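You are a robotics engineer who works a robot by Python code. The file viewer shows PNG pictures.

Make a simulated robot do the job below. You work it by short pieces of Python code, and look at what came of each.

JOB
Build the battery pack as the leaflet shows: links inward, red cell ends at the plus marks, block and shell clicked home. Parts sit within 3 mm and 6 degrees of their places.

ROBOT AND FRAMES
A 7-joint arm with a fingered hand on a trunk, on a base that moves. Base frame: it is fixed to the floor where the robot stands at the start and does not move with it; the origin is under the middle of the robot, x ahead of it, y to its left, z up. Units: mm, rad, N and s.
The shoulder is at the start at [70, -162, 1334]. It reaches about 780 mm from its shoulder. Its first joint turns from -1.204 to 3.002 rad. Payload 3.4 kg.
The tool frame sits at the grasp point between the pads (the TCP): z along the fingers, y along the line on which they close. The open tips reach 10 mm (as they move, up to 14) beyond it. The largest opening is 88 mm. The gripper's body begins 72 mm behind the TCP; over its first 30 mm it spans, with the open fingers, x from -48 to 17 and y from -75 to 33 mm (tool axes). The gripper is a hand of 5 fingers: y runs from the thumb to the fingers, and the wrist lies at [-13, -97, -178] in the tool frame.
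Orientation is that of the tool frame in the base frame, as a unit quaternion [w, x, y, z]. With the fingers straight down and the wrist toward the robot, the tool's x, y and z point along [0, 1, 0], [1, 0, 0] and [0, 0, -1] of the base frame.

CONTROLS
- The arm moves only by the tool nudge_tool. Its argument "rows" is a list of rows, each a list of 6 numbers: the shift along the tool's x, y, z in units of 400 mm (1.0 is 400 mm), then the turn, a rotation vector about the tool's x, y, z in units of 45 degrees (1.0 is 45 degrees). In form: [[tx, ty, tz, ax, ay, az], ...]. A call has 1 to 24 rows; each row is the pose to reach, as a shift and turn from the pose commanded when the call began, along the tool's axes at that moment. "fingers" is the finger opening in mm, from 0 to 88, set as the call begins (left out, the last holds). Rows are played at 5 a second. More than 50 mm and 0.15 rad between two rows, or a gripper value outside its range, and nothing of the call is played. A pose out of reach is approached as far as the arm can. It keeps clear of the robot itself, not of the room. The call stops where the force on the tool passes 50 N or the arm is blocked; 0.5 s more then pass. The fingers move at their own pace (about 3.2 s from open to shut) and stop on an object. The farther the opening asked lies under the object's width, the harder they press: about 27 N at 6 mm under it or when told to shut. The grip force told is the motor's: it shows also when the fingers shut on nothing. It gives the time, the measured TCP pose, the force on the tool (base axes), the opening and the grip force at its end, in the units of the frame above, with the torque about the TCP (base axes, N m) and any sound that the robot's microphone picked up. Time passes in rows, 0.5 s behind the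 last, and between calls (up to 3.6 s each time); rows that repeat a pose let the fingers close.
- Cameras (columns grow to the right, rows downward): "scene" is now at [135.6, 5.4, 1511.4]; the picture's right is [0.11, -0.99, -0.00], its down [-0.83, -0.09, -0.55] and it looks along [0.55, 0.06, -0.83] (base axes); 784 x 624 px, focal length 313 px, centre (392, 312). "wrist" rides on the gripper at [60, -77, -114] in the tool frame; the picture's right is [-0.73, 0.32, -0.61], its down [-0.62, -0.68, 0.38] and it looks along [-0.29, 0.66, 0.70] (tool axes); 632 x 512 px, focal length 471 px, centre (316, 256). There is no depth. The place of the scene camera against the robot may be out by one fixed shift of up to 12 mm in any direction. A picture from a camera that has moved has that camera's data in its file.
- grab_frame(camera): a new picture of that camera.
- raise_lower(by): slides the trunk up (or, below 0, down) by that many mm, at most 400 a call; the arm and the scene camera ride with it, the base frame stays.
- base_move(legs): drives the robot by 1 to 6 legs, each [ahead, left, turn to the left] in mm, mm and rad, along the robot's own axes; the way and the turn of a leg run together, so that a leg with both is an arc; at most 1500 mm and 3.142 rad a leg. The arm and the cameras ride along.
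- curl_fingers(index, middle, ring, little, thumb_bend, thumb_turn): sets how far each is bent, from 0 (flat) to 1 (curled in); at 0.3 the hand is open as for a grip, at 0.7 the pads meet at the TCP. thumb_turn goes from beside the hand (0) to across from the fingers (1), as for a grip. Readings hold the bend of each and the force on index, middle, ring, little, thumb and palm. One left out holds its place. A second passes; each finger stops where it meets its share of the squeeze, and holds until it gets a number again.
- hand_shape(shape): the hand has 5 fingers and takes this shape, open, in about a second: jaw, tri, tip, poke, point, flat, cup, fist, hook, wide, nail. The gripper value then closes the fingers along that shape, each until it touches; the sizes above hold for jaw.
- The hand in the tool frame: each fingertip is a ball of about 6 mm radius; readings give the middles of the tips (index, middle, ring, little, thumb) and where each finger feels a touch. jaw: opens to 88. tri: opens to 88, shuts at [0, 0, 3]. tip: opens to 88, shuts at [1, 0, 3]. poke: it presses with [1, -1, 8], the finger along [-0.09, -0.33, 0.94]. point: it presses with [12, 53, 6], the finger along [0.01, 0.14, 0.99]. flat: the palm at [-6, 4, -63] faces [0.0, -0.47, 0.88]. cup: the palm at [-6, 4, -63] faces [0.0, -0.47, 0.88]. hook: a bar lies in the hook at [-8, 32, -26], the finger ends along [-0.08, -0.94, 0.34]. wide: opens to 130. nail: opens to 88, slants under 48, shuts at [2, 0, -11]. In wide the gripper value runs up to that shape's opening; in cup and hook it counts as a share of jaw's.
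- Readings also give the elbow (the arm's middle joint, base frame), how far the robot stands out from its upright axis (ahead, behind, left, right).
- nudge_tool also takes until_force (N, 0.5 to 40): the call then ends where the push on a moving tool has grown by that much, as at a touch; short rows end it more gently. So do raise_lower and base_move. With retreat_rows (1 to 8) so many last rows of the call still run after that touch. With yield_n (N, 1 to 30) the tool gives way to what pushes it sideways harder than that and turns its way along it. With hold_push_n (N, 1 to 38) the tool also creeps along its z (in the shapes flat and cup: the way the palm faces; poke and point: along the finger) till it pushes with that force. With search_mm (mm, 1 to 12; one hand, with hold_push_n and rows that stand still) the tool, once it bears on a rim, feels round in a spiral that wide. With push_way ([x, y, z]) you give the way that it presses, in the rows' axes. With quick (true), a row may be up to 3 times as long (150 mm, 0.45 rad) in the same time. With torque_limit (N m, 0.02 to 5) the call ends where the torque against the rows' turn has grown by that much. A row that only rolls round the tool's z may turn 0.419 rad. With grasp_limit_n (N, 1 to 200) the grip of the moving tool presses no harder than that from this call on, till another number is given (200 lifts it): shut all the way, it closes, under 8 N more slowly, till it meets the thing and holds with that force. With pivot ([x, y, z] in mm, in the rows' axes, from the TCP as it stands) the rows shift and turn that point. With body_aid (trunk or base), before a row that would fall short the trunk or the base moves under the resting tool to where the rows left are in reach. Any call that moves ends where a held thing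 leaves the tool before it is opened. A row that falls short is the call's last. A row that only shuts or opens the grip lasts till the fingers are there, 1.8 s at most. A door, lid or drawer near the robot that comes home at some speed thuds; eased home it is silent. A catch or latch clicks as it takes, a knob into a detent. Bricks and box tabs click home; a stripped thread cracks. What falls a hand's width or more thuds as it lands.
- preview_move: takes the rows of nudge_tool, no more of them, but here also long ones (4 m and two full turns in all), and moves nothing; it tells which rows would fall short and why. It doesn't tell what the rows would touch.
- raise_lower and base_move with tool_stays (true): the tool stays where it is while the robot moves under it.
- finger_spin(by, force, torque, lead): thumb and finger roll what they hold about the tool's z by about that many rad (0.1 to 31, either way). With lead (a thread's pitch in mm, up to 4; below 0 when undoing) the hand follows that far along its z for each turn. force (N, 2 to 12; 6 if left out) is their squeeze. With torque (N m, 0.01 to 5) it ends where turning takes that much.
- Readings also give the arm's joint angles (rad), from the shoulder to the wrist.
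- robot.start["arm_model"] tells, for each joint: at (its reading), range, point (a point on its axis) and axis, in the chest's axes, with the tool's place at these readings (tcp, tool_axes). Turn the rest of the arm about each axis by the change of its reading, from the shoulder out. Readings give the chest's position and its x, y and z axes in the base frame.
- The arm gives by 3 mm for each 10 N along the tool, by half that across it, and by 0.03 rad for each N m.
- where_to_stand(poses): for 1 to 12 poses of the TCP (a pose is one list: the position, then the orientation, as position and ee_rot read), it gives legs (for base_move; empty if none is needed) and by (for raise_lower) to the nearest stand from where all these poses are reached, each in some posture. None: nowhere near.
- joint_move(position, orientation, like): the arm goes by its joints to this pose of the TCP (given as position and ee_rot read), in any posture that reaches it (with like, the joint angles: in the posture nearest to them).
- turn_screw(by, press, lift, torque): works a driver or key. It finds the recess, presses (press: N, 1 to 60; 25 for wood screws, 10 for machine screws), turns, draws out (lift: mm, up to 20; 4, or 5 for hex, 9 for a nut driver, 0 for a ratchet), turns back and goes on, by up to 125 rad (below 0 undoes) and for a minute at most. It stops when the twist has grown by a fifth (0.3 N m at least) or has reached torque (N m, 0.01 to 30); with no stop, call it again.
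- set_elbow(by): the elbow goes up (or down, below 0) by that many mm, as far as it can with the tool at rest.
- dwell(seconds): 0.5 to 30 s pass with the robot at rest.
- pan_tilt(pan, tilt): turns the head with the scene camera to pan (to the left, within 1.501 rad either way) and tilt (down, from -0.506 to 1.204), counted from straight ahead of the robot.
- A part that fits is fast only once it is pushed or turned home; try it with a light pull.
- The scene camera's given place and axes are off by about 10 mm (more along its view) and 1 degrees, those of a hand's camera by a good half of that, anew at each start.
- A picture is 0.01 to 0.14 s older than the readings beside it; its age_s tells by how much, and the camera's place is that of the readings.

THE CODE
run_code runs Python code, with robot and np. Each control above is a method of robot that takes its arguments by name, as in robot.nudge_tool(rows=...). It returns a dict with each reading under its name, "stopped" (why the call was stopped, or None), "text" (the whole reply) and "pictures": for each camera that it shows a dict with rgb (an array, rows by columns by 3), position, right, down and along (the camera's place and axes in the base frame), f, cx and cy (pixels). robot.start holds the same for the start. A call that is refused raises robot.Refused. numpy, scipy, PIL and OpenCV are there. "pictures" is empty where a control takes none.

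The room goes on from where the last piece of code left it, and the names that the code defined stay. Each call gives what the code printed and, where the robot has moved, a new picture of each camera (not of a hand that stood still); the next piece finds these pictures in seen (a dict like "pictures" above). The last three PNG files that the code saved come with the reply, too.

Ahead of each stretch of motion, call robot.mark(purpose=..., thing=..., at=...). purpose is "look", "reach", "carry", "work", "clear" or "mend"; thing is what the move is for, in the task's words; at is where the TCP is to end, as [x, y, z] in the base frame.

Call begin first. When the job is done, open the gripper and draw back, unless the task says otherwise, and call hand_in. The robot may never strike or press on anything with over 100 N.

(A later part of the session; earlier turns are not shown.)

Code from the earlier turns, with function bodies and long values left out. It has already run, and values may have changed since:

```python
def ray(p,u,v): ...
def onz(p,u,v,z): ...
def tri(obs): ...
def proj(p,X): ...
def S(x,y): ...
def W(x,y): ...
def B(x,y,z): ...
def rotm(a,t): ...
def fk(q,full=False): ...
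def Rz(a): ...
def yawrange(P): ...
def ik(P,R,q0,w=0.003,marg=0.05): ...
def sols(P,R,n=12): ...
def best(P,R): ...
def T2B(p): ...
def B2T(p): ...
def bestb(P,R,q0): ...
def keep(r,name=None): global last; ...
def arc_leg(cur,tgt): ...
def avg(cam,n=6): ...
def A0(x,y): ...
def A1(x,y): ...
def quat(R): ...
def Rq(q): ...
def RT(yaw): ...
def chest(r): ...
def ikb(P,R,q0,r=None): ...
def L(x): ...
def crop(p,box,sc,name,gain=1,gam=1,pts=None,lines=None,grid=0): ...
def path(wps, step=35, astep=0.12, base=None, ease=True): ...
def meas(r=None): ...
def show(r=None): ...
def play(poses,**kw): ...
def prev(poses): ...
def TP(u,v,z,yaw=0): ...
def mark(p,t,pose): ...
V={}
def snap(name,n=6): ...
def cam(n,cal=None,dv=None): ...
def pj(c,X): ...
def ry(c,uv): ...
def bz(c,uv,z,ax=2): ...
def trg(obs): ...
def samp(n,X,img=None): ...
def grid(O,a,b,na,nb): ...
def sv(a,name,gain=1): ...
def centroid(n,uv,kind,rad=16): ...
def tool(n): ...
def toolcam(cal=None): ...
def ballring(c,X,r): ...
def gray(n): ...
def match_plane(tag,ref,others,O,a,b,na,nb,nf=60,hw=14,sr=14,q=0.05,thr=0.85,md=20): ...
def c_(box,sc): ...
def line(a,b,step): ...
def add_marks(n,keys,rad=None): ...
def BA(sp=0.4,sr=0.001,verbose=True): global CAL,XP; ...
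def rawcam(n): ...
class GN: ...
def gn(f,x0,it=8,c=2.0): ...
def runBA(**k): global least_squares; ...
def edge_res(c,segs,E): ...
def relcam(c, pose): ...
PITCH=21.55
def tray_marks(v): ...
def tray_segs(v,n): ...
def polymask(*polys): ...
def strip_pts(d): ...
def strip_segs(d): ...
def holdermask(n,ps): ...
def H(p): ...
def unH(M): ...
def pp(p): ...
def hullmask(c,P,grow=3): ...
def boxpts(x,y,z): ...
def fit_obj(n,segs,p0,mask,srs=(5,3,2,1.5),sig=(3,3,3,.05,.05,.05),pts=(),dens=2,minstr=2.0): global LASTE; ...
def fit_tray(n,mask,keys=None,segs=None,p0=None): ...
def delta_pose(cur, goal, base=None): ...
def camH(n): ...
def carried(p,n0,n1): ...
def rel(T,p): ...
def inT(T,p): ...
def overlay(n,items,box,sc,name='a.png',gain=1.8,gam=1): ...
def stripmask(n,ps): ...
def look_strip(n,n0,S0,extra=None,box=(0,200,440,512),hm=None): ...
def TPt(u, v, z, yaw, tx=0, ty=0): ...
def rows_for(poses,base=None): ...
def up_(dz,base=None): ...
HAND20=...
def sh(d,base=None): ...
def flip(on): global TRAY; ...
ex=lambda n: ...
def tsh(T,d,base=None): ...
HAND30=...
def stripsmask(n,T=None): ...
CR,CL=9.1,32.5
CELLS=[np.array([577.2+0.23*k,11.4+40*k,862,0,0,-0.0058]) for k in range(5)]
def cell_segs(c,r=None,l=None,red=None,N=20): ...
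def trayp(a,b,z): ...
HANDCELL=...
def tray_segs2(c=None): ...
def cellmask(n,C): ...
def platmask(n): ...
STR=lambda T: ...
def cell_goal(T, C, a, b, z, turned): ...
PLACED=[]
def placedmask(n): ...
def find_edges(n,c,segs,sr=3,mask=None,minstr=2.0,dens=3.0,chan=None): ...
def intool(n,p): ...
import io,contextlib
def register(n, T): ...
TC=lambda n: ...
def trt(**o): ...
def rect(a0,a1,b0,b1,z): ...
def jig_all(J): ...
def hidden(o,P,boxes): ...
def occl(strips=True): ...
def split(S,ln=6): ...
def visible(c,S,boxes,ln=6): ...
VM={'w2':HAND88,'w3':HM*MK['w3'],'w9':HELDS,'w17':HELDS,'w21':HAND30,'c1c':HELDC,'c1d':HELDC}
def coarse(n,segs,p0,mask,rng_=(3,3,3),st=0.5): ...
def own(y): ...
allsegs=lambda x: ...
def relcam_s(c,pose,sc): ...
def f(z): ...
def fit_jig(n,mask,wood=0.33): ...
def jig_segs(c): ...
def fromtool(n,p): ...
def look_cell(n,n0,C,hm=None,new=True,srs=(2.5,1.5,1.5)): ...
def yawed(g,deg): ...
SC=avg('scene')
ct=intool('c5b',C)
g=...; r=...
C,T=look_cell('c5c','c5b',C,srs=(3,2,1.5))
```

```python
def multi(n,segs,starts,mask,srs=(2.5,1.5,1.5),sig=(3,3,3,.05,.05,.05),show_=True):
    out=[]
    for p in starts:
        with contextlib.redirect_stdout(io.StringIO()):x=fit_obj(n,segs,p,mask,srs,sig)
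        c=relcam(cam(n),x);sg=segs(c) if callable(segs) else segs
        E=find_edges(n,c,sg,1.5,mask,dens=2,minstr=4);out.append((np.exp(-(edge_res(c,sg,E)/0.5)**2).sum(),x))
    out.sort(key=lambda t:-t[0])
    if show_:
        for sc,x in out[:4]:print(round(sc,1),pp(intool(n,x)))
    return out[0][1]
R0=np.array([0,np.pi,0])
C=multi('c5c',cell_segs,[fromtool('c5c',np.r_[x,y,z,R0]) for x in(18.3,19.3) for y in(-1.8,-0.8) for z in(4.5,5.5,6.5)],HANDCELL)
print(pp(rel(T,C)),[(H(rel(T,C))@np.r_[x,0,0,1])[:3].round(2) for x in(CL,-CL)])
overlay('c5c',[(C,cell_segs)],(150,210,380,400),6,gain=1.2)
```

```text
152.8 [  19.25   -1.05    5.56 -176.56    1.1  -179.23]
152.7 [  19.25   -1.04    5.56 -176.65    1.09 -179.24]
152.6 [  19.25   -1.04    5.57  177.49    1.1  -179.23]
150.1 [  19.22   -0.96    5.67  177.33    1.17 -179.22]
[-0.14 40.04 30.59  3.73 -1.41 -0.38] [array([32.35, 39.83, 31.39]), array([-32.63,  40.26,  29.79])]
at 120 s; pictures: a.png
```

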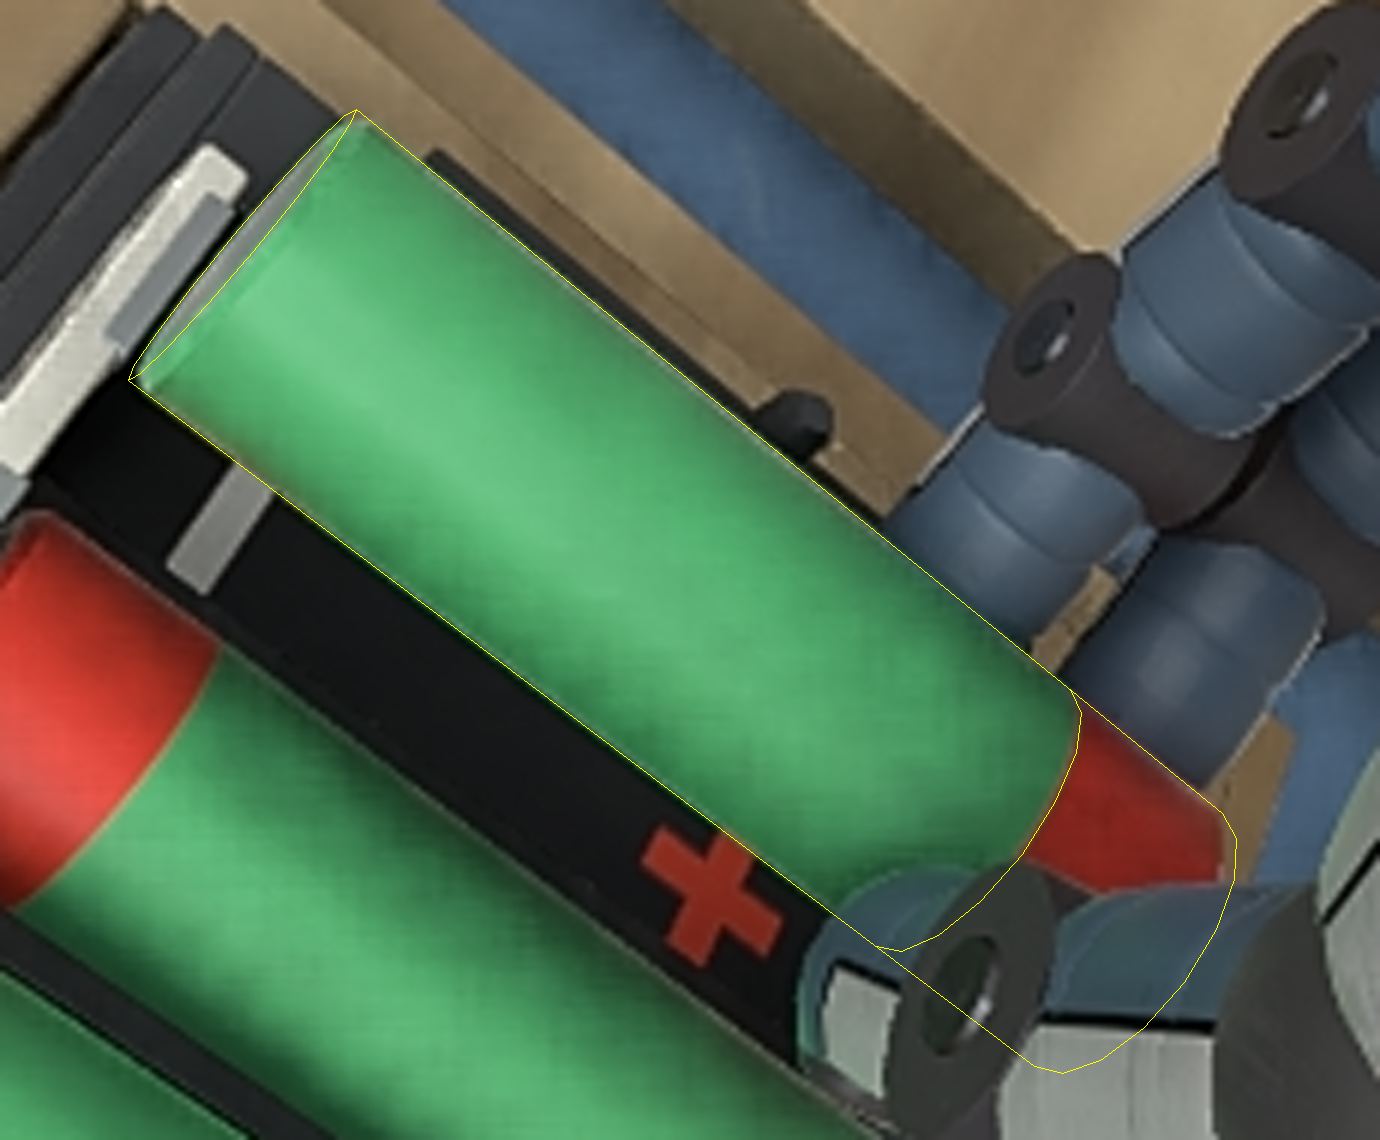

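```python
g=delta_pose(C,cell_goal(T,C,-0.2,42.2,27.3,False));mark('carry','cell',up_(-6,g));r=play([up_(1.5,g),g])
```

```text
t 120.5 stopped None | TCP [627.7 -91.  888.9] cmd [628.1 -91.5 890.4] yaw 90.1 z [-0.02  -0.001 -1.   ] | F [-1.1 -0.6 -0.7] M [-0.03 -0.02  0.03] | w 12.9 10.9 [5.0, 4.8, 0.0, 0.1, 9.6, 0.0]
  q [1.019, 0.983, -1.721, 1.478, -1.037, 0.744, 1.616] tips [[6.8, 10.8, 3.3], [-7.0, 11.1, 3.0], [-21.2, -4.3, -54.2], [-31.2, -5.4, -58.7], [-0.7, -14.4, 2.0]] chest [ 226.4  117.4 1333.8]
   touch [[6.0, 8.2, 3.8], [-6.4, 8.2, 3.2], None, None, [-0.2, -10.0, 3.2]]
   joints allow a turn about the tool's z of [0.524, -4.189]
at 120 s; pictures: scene, wrist
```

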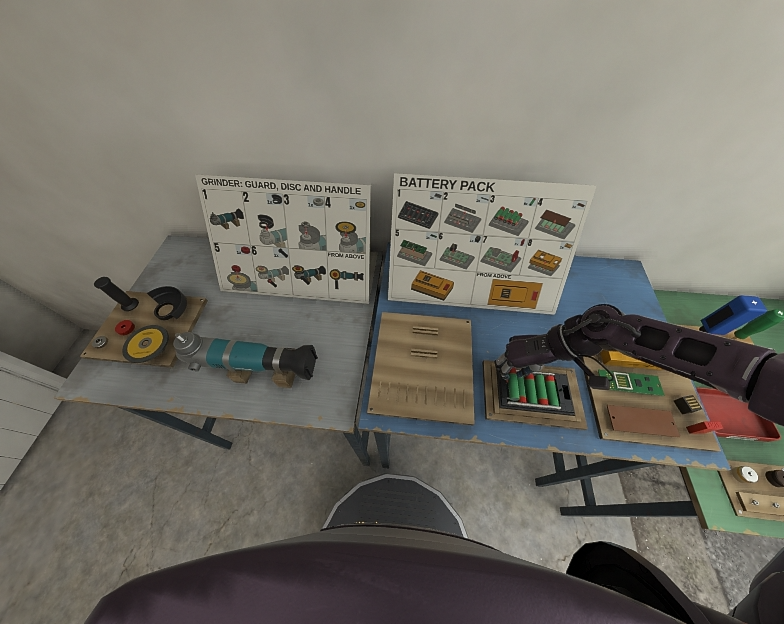

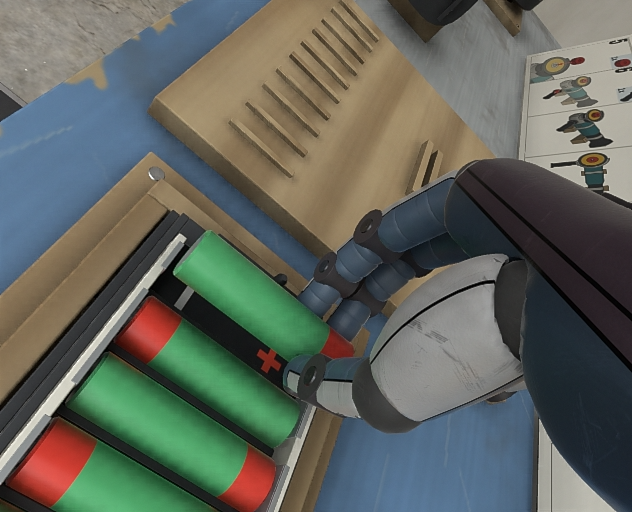

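```python
C0=C.copy();C,T=look_cell('c5d','c5c',C,srs=(1.5,1.5));print('carried',pp(rel(T,carried(C0,'c5c','c5d'))))
```

```text
fit n 175 med 0.16 rms 0.22 sd [0.029 0.08  0.129 0.017 0.002 0.002]
  jig n 256 609 med 0.1 0.2
tray [ 606.06 -134.78  857.58    0.01    0.1    -0.24] cell [ 1.58 42.64 27.63  4.17 -0.1  -0.4 ] slip [ 0.05  0.14 -0.2   0.74 -0.06 -0.03] in tool [19.2 -0.9  5.7]
ends [array([34.08, 42.42, 27.68]), array([-30.92,  42.86,  27.57])] tool [20.9 43.7 33. ] cmd [21.2 43.5 33.2]
carried [ 1.53 42.49 27.82  3.43 -0.04 -0.36]
at 120 s; pictures: a.png
```

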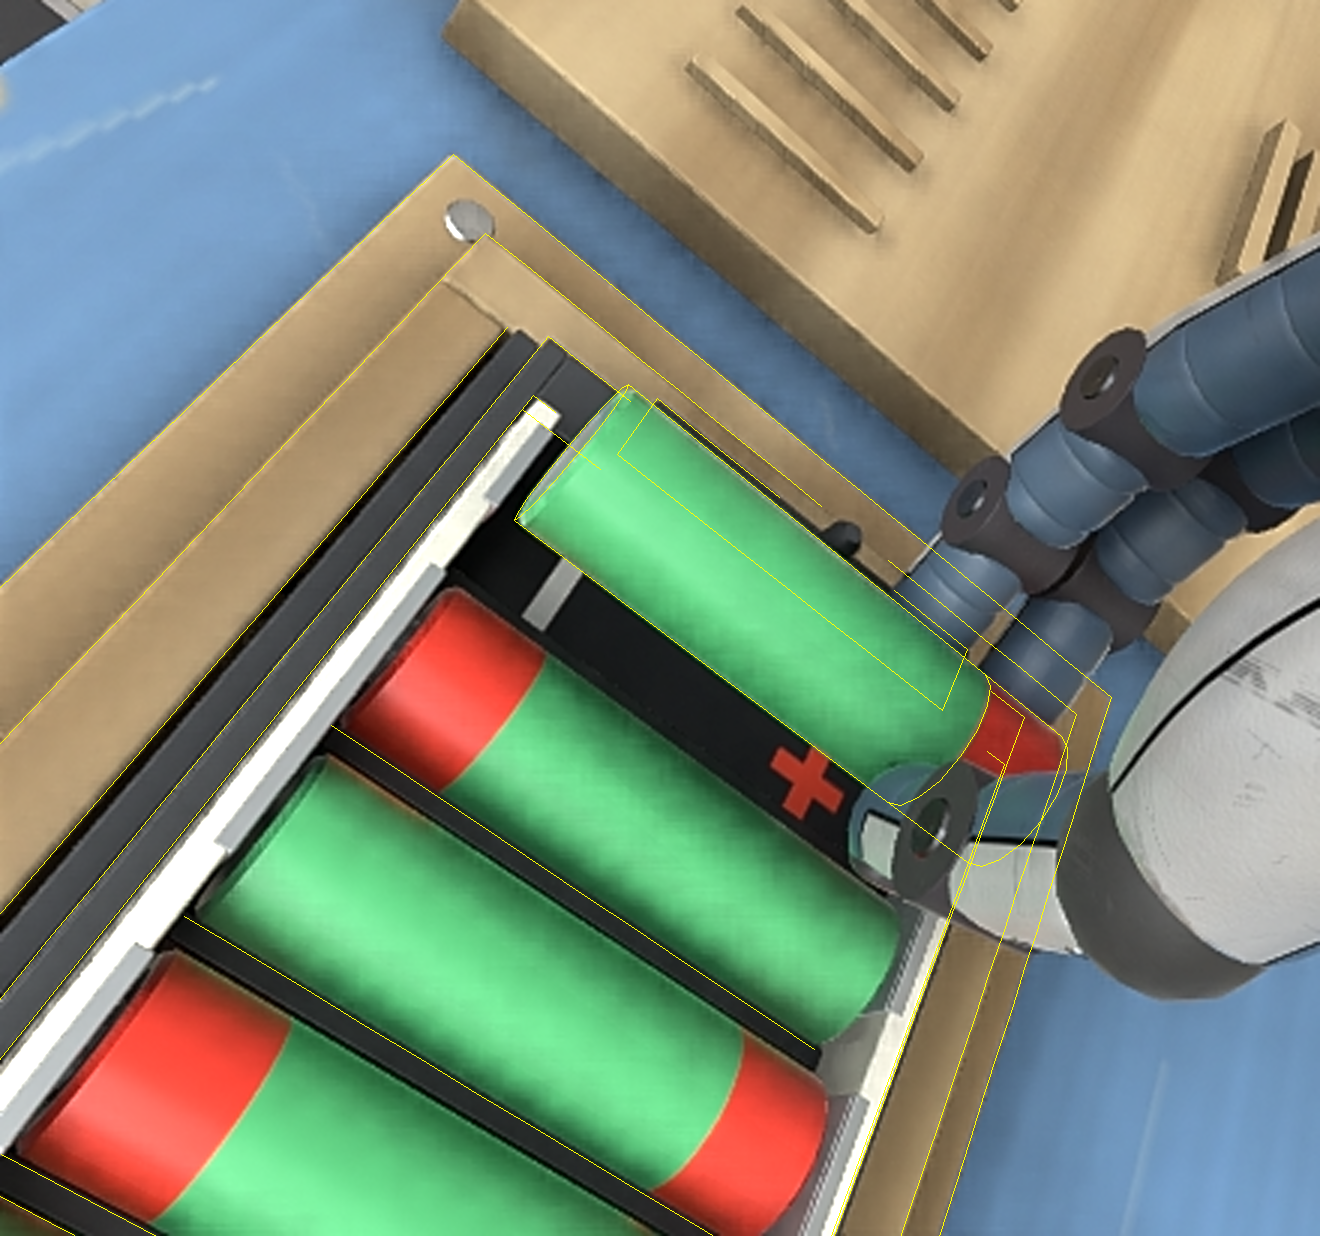

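```python
g=sh((-1.7,0,0))
r=play([g]+[up_(-d,g) for d in(1.2,2.8,4.3,5.4)],until_force=2.0)
```

```text
t 122.2 stopped None | TCP [625.2 -89.6 884.6] cmd [626.4 -91.5 885. ] yaw 90.0 z [-0.018 -0.001 -1.   ] | F [0.9 0.2 1.1] M [ 0.01  0.03 -0.01] | w 12.9 11.4 [5.6, 5.0, 0.0, 0.0, 9.9, 0.0]
  q [1.004, 0.977, -1.719, 1.47, -1.035, 0.733, 1.606] tips [[6.8, 10.8, 3.3], [-7.0, 11.1, 3.0], [-21.2, -4.3, -54.2], [-31.2, -5.4, -58.7], [-0.7, -14.4, 2.0]] chest [ 226.1  117.3 1333.8]
   touch [[7.0, 8.4, 3.8], [-6.7, 7.8, 4.5], None, None, [-0.5, -9.7, 3.1]]
   joints allow a turn about the tool's z of [0.524, -4.189]
at 122 s; pictures: scene, wrist
```

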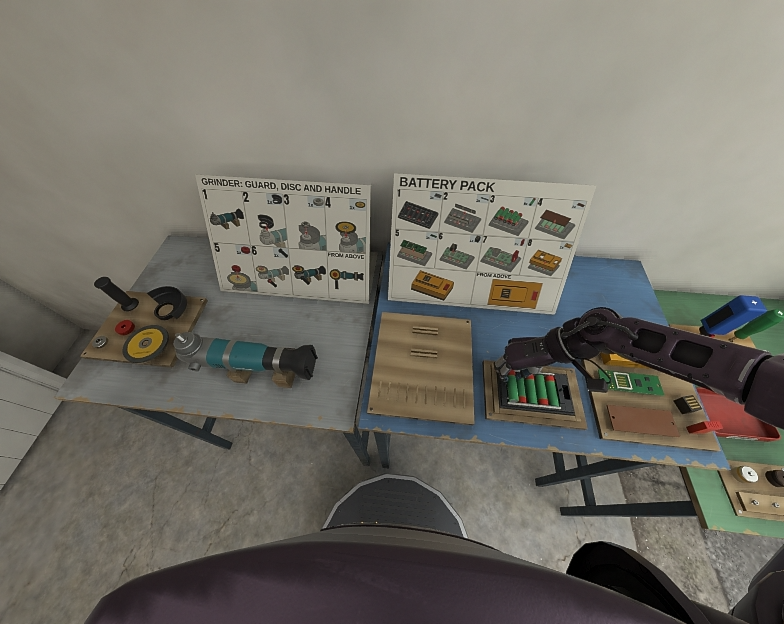

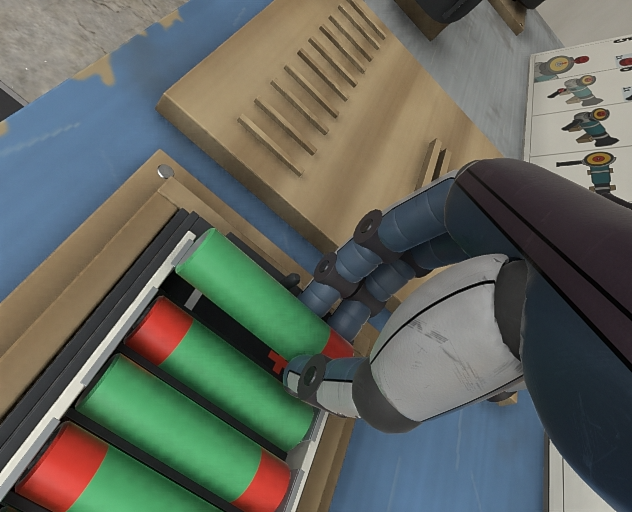

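```python
C0=C.copy();C,T=look_cell('c5e','c5d',C,srs=(1.5,1.5));print('carried',pp(rel(T,carried(C0,'c5d','c5e'))))
crop(V['c1c'],(250,0,500,230),5,'b.png',gain=1.2)
```

```text
fit n 178 med 0.23 rms 0.32 sd [0.033 0.075 0.125 0.035 0.002 0.002]
  jig n 260 623 med 0.11 0.24
tray [ 607.16 -135.19  856.63    0.02   -0.13   -0.29] cell [-0.5  43.33 22.71  7.91  2.56 -0.19] slip [ 0.01 -0.04  0.88  3.66  2.51  0.04] in tool [19.2 -1.   4.9]
ends [array([31.97, 43.22, 21.26]), array([-32.97,  43.43,  24.16])] tool [18.8 44.4 27.2] cmd [19.5 43.4 27.8]
carried [-0.51 43.43 21.84  4.25  0.06 -0.41]
at 122 s; pictures: a.png, b.png
```

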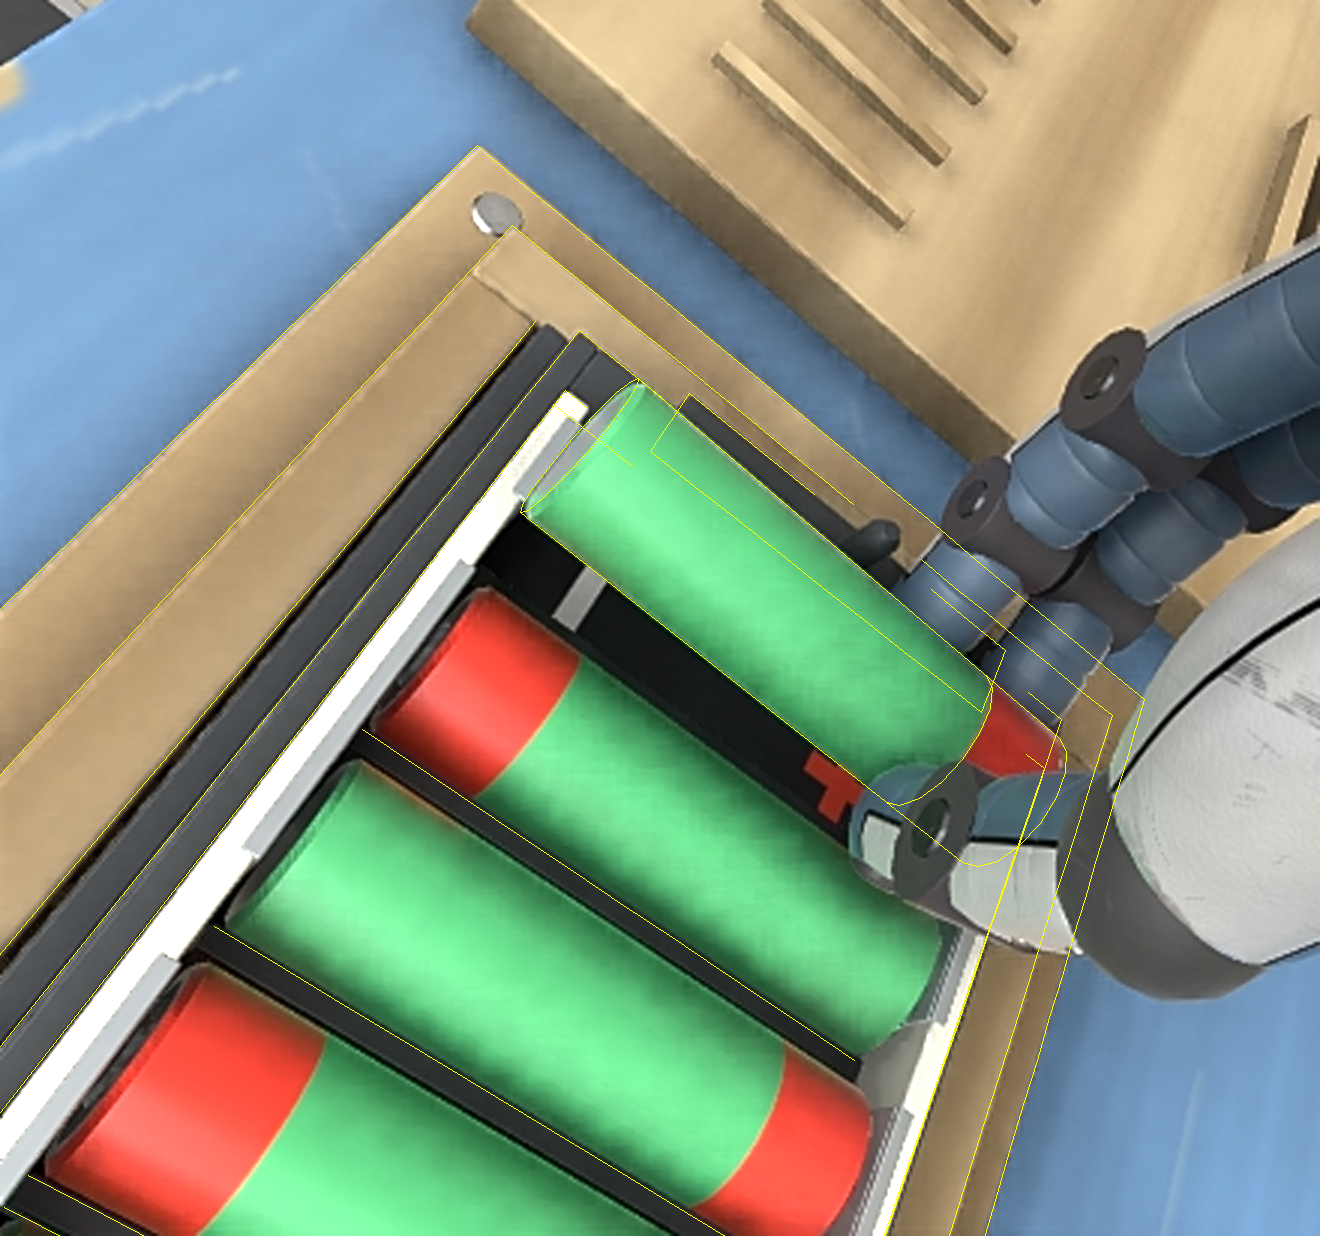

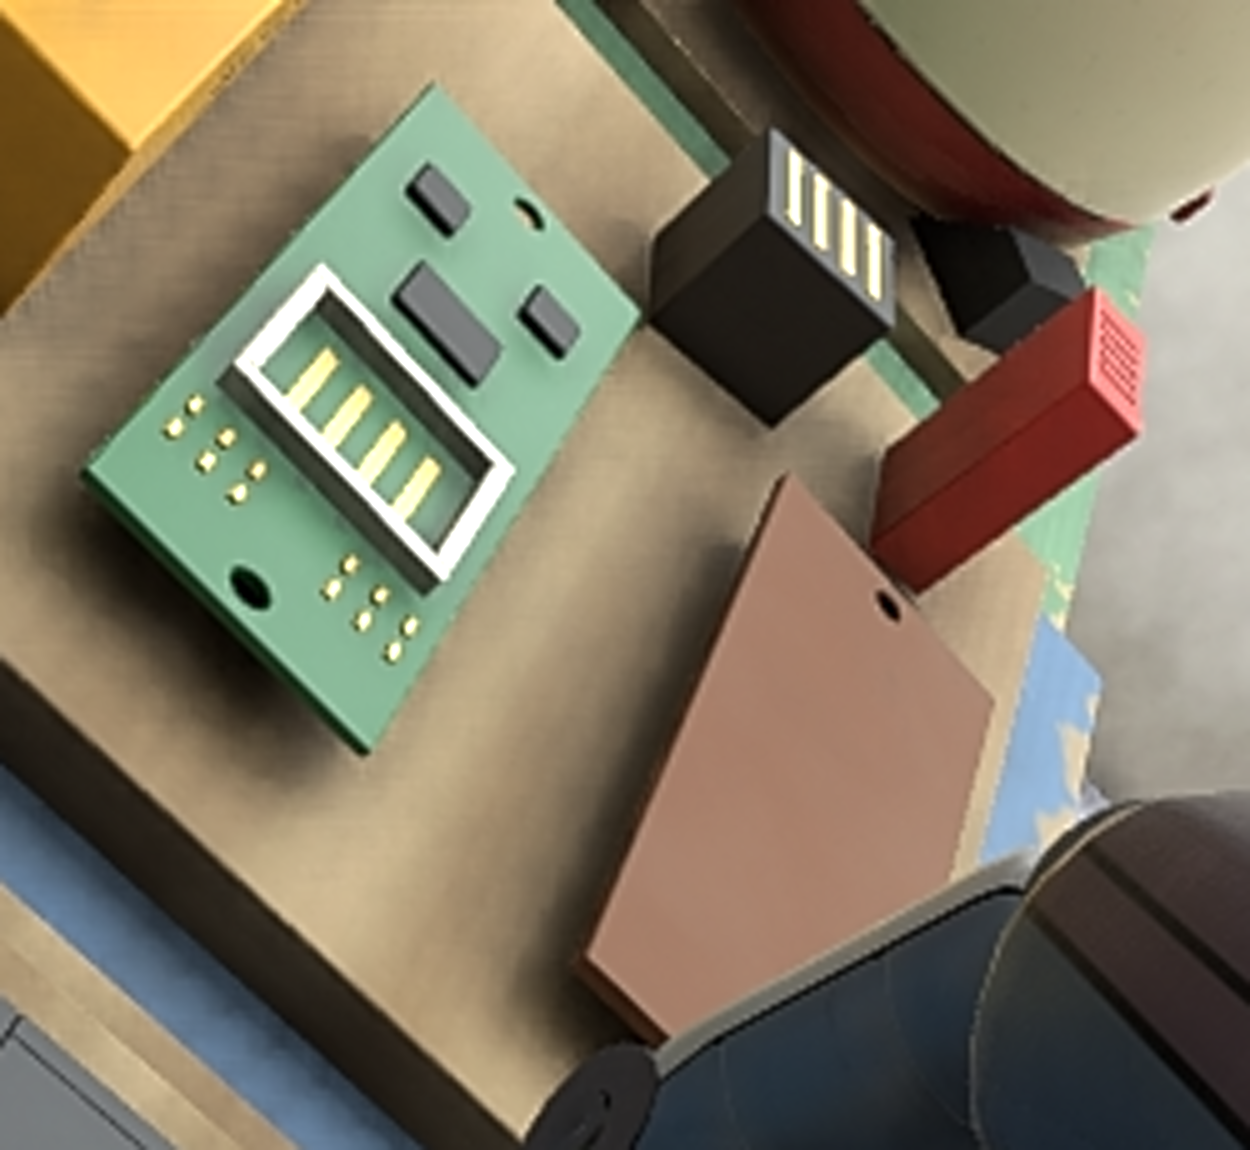

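```python
g=sh((0.5,-0.7,0));mark('clear','cell',up_(18,g))
play([up_(0.1,g),up_(0.3,g),up_(0.8,g),up_(6,g),up_(18,g)],fingers=25)
PLACED.append(1)
```

```text
t 124.2 stopped None | TCP [625.2 -91.1 903. ] cmd [626.9 -92.2 903. ] yaw 90.1 z [-0.018  0.001 -1.   ] | F [-0.  -0.3  0.8] M [ 0.03 -0.   -0.01] | w 25.9 0.0 [0.1, 0.1, 0.0, 0.1, 0.0, 0.1]
  q [1.045, 1.012, -1.726, 1.531, -1.058, 0.747, 1.658] tips [[6.1, 18.1, 2.9], [-7.4, 18.2, 2.7], [-20.9, -6.1, -45.3], [-29.8, -5.2, -51.9], [0.1, -18.5, 2.2]] chest [ 225.9  117.3 1333.8]
   joints allow a turn about the tool's z of [0.524, -4.189]
at 124 s; pictures: scene, wrist
```

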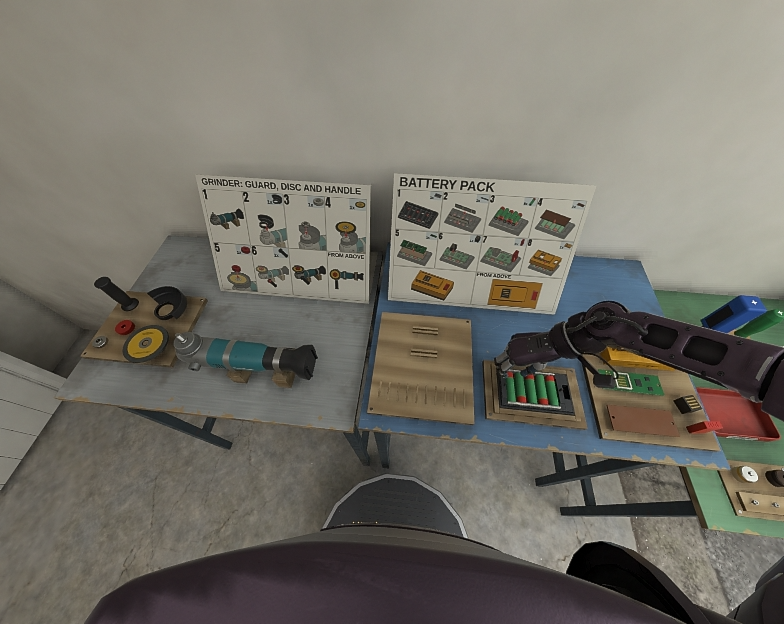

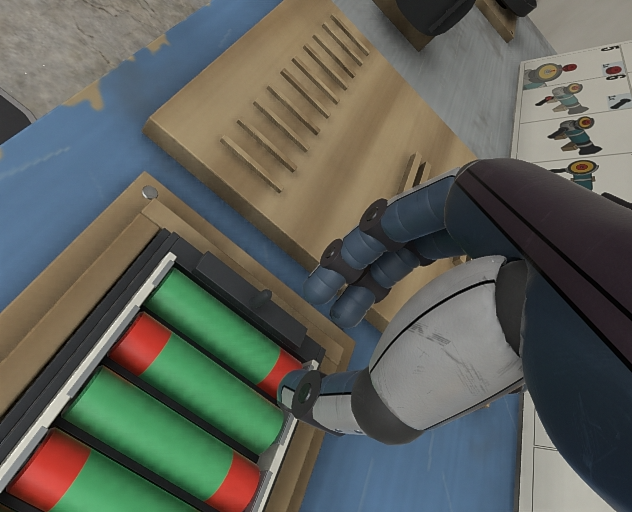

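```python
snap('c5f',8);T=fit_jig('c5f',HAND20*HAND30)
overlay('c5f',[(inT(T,(0,(3-i)*PITCH,9.2,0,0,0 if i%2 else np.pi)),cell_segs) for i in range(1,5)],(0,180,400,512),3.5,gain=1.3)
e1=c_((250,0),5)
crop(V['c2d'],(290,0,520,230),5,'b.png',gain=1.2)
crop(V['w1'],(80,280,380,512),4,'c.png',gain=1.2)
```

```text
jig n 304 665 med 0.15 0.23
at 124 s; pictures: a.png, b.png, c.png
```

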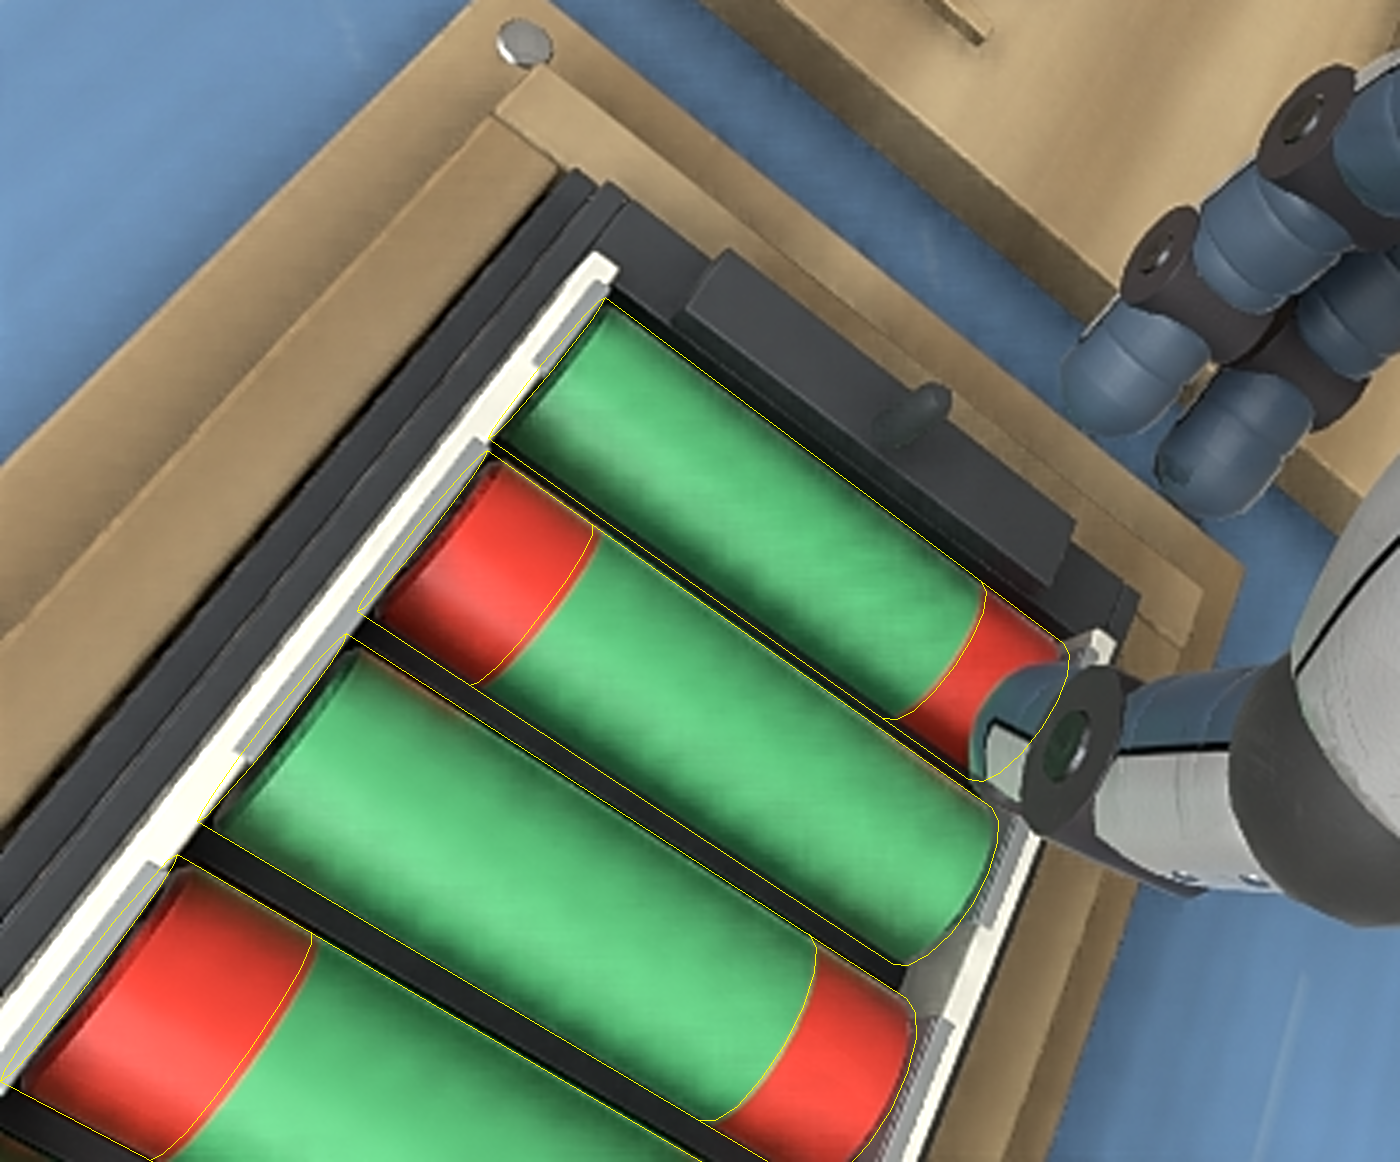

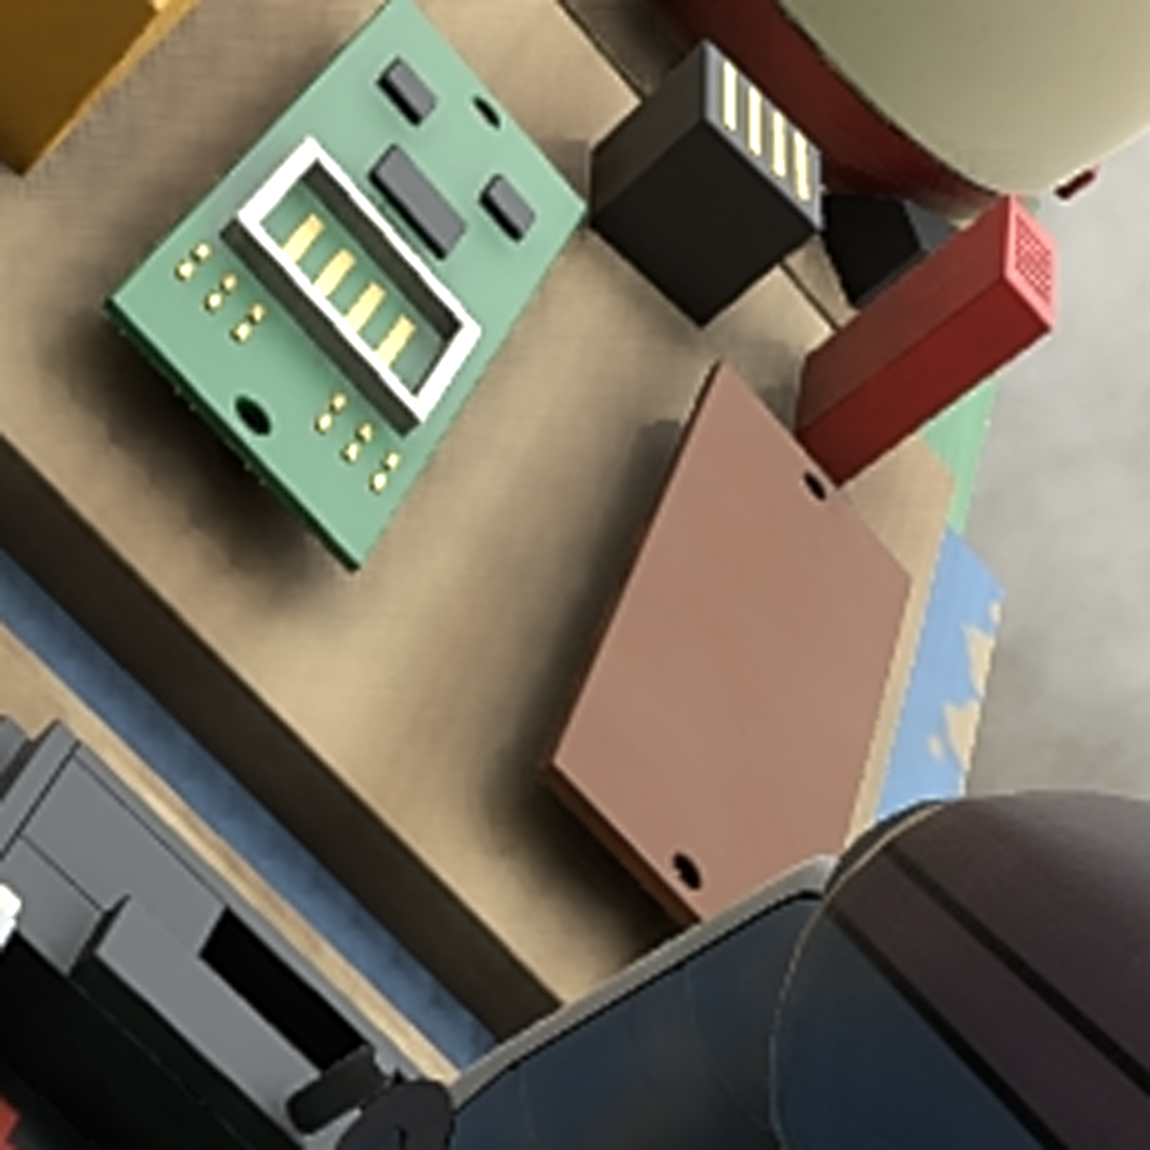

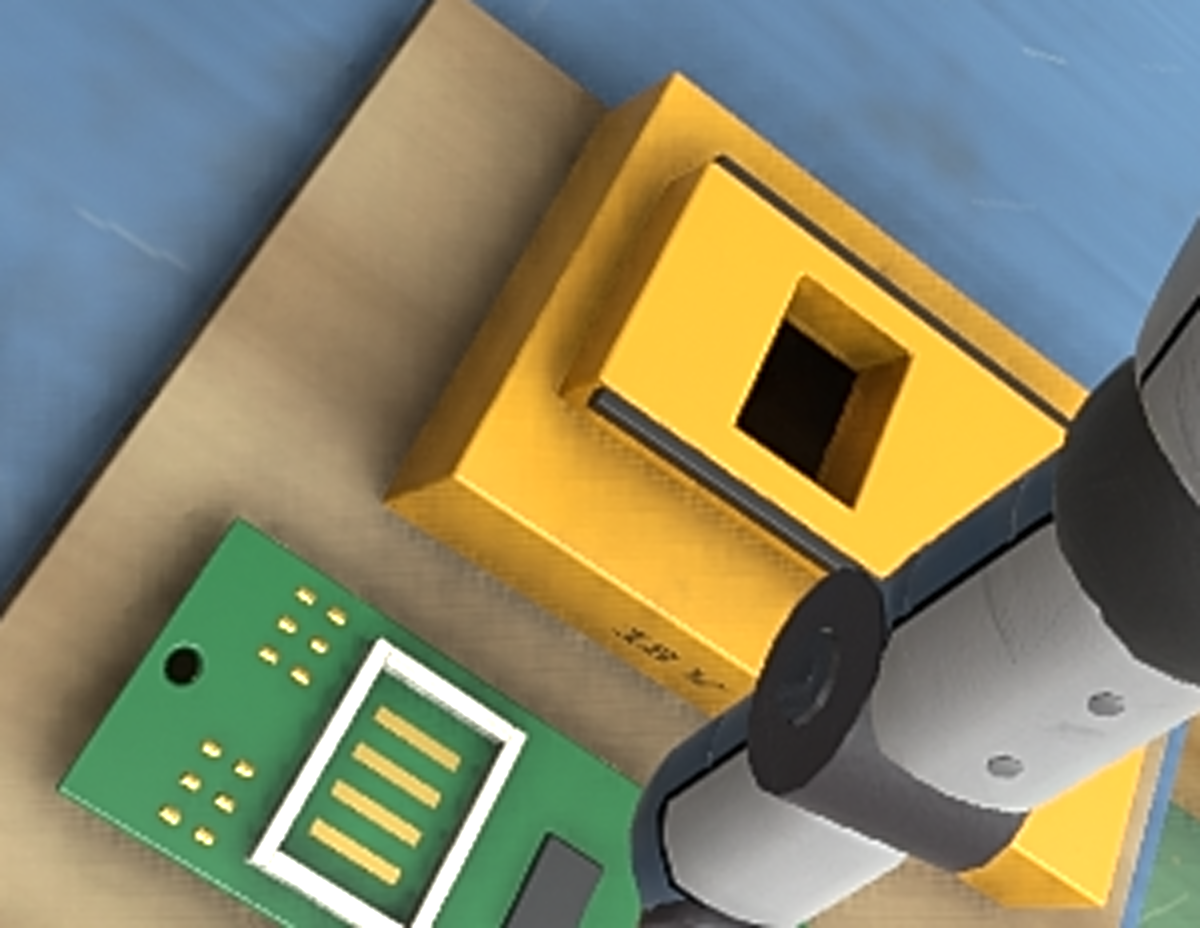

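```python
e2=c_((290,0),5);e3=c_((80,280),4);e0=c_((0,0),5)
with contextlib.redirect_stdout(io.StringIO()):
    PL_=PLACED[:];PLACED[:]=[4];register('c2d',fit_jig('c2d',VM['c2d']));PLACED[:]=PL_
for n,o in dict(pcbFL=dict(c1c=e1(82,466),c2d=e2(106,300),w1=e3(238,517),w2=(349.7,348)),pcbNL=dict(c1c=e1(371,753),c2d=e2(359,567),w1=e3(58,790)),pcbFR=dict(c1c=e1(436,82),w2=(459.5,438.5)),pcbNR=dict(c1c=e1(641,312),w2=(451.5,493)),
 pcbHL=dict(c1c=e1(252,587),w1=e3(183,666),w2=(348.3,377.3)),pcbHR=dict(c1c=e1(529,213),w2=(451.3,463.3)),sockFL=dict(c1c=e1(233,362),w1=e3(383,637)),sockNL=dict(c1c=e1(444,584),w1=e3(252,857)),sockFR=dict(c1c=e1(324,261),w1=e3(528,734)),
 shFL=dict(c1c=e1(585,957),c2d=e2(552,763)),shFR=dict(c1c=e1(789,470),c2d=e2(720,358),w0=e0(468,34)),shNR=dict(c1c=e1(995,703),c2d=e2(912,577),w0=e0(371,212)),shHR=dict(c1c=e1(889,605),w0=e0(385,99)),shHL=dict(c2d=e2(687,870),w2=(308.3,498)),
 blkFL=dict(c1c=e1(767,207),c2d=e2(705,116)),blkFR=dict(c1c=e1(773,126),c2d=e2(707,39)),blkNL=dict(c1c=e1(892,332),c2d=e2(821,230)),blkNR=dict(c1c=e1(897,240),c2d=e2(824,153),w0=e0(812,150)),blkNLb=dict(c1c=e1(772,428),c2d=e2(702,327)),
 latFL=dict(c1c=e1(1087,385),w0=e0(659,87)),latNL=dict(c1c=e1(1140,437),w0=e0(643,141)),latFR=dict(c1c=e1(1096,284),w0=e0(839,185)),latNR=dict(c1c=e1(1148,332),w0=e0(830,236)),latNLb=dict(c1c=e1(920,594),w0=e0(560,320)),
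 shellNL=dict(c1c=e1(135,151),w1=e3(455,476)),shellNLb=dict(c2d=e2(22,176),w1=e3(386,498))).items():
    x,e=trg({k:np.array(v,float) for k,v in o.items()});print(n,x.round(1),e)
a=[TP(620,-130,925,80),TP(572,-340,915,0),TP(572,-345,865,0)]
prev(path(a))
prev(path(a+[TP(572,-345,905,0),TP(606,-135,905,0),TP(606,-135,880,0),TP(640,-300,920,0),TP(650,-345,865,0),TP(650,-345,920,0),TP(620,-450,875,0),TP(620,-450,930,0),TP(735,-370,890,0)]))
```

```text
pcbFL [ 668.4 -288.   863.5] [1.5, 0.3, 0.6, 1.4]
pcbNL [ 624.7 -287.4  863.8] [0.4, 0.4, 0.1]
pcbFR [ 665.4 -409.1  866.1] [0.1, 0.1]
pcbNR [ 622.7 -408.   866.2] [0.2, 0.2]
pcbHL [ 646.4 -292.9  865. ] [0.3, 0.6, 0.5]
pcbHR [ 643.9 -405.9  864.5] [0.3, 0.2]
sockFL [ 663.4 -317.2  868.4] [0.1, 0.1]
sockNL [ 628.6 -315.9  868.4] [0.1, 0.1]
sockFR [ 662.4 -346.4  869.2] [0.1, 0.1]
shFL [ 588.7 -290.5  862.2] [0.4, 0.4]
shFR [ 589.5 -410.3  865.1] [0.7, 0.7, 0.0]
shNR [ 540.1 -410.2  865.2] [0.4, 0.5, 0.8]
shHR [ 565.1 -404.8  865.3] [0.1, 0.1]
shHL [ 565.3 -291.9  865.1] [0.3, 0.4]
blkFL [ 613.7 -455.1  871.3] [0.8, 0.7]
blkFR [ 620.6 -470.   874.5] [0.3, 0.3]
blkNL [ 588.  -444.   877.5] [0.5, 0.5]
blkNR [ 594.2 -463.9  879.5] [1.0, 0.9, 0.1]
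blkNLb [ 587.  -451.2  849.5] [0.5, 0.5]
latFL [ 564.2 -438.5  896.7] [0.6, 0.5]
latNL [ 551.6 -439.9  896.9] [0.1, 0.1]
latFR [ 567.7 -468.1  897.2] [0.1, 0.1]
latNR [ 555.3 -469.7  897.8] [0.6, 0.6]
latNLb [ 552.2 -440.   854.2] [0.0, 0.0]
shellNL [ 685.5 -310.5  882.1] [0.1, 0.1]
shellNLb [ 685.8 -310.1  854.3] [1.0, 0.9]
every row is in reach
fingertips at the last pose, as now bent (base frame): [[667.0, -126.0, 861.0], [671.0, -139.0, 861.0], [653.0, -160.0, 910.0], [656.0, -169.0, 916.0], [634.0, -144.0, 862.0]]
every row is in reach
fingertips at the last pose, as now bent (base frame): [[829.0, -96.0, 887.0], [833.0, -110.0, 887.0], [815.0, -131.0, 936.0], [818.0, -139.0, 942.0], [796.0, -115.0, 888.0]]
at 124 s; pictures: scene, wrist
```

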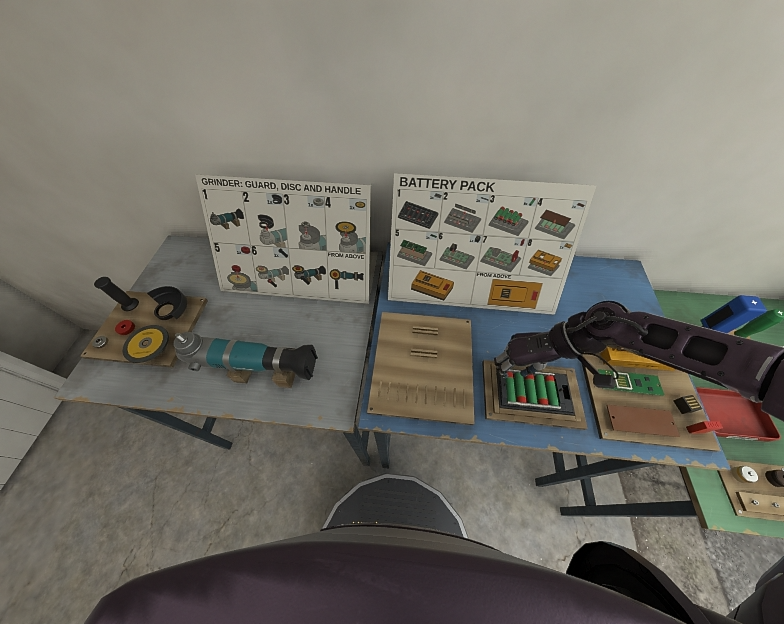

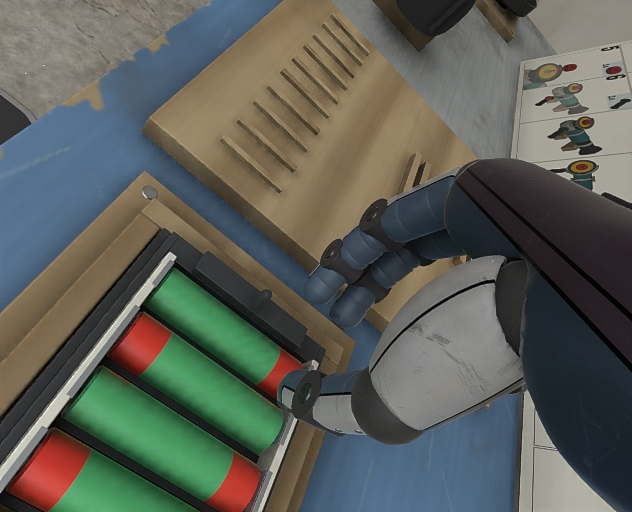

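```python
g=TP(562,-346,895,0)
ps=path([TP(620,-125,920,80),TP(570,-320,915,8),g],step=35,astep=0.14)
mark('reach','insulating sheet',g);r=play(ps,fingers=62)
```

```text
t 127.8 stopped None | TCP [ 560.6 -346.   892.7] cmd [ 562. -346.  895.] yaw -0.3 z [ 0.003 -0.    -1.   ] | F [-0.1  0.3 -0.5] M [ 0.    0.   -0.01] | w 61.3 0.1 [0.0, 0.1, 0.0, 0.0, 0.1, 0.0]
  q [0.979, 1.496, -2.012, 1.581, -0.927, -0.138, 2.522] tips [[7.9, 37.5, 2.8], [-6.6, 37.7, 3.0], [-20.9, -6.1, -45.3], [-29.8, -5.2, -51.9], [0.0, -36.8, 1.9]] chest [ 225.3  117.7 1334.1]
   joints allow a turn about the tool's z of [0.0, 0.0]
at 128 s; pictures: scene, wrist
```

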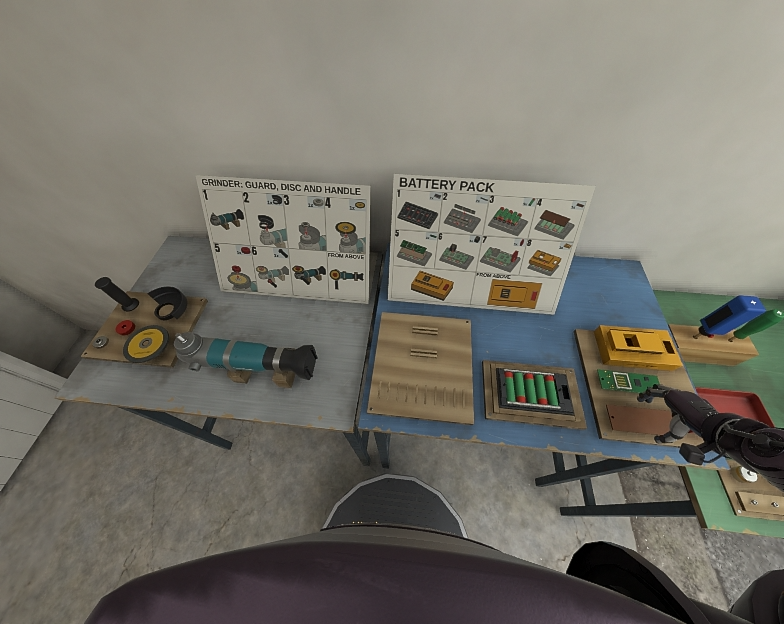

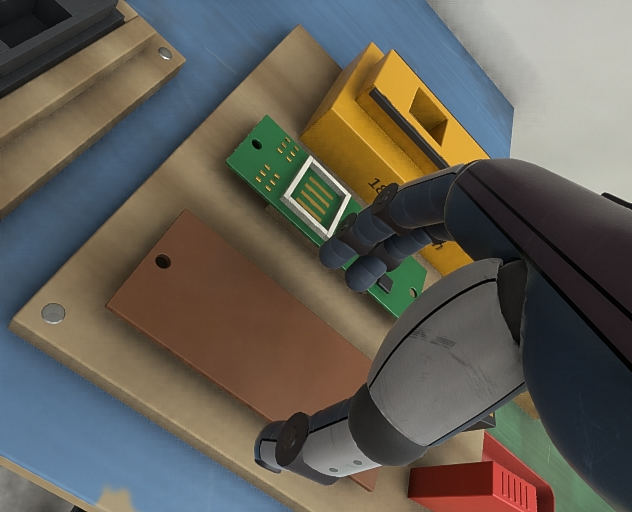

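```python
snap('s1',8)
def circ(c,r,N=14):
    t=np.linspace(0,2*np.pi,N+1);P=[(c[0]+r*np.cos(a),c[1]+r*np.sin(a),c[2]) for a in t];return list(zip(P,P[1:]))
def box_edges(c,b):
    # visible edges of a box (x0,x1,y0,y1,z0,z1) from camera c
    o=c[0];lo=np.array(b[0::2],float);hi=np.array(b[1::2],float);S=[]
    vis=lambda ax,s:(o[ax]>hi[ax]) if s else (o[ax]<lo[ax])
    for ax in range(3):
        i,j=[k for k in range(3) if k!=ax]
        for si in(0,1):
            for sj in(0,1):
                if vis(i,si) or vis(j,sj):
                    A=np.zeros(3);A[i]=(lo,hi)[si][i];A[j]=(lo,hi)[sj][j];Bq=A.copy();A[ax]=lo[ax];Bq[ax]=hi[ax];S.append((A,Bq))
    return S
SHD=np.array([25,61.5,3,56.2,3.0])
def sheet_segs(c,d=None):
    w,l,t,hb,hr=SHD if d is None else d
    return box_edges(c,(-w,w,-l,l,-t,0))+circ((0,hb,0),hr,8)+circ((0,-hb,0),hr,8)
SH=np.array([565.2,-348.4,865,0,0,-0.002])
overlay('s1',[(SH,sheet_segs)],(60,120,480,512),3.3,gain=1.2)
```

```text
at 128 s; pictures: a.png
```

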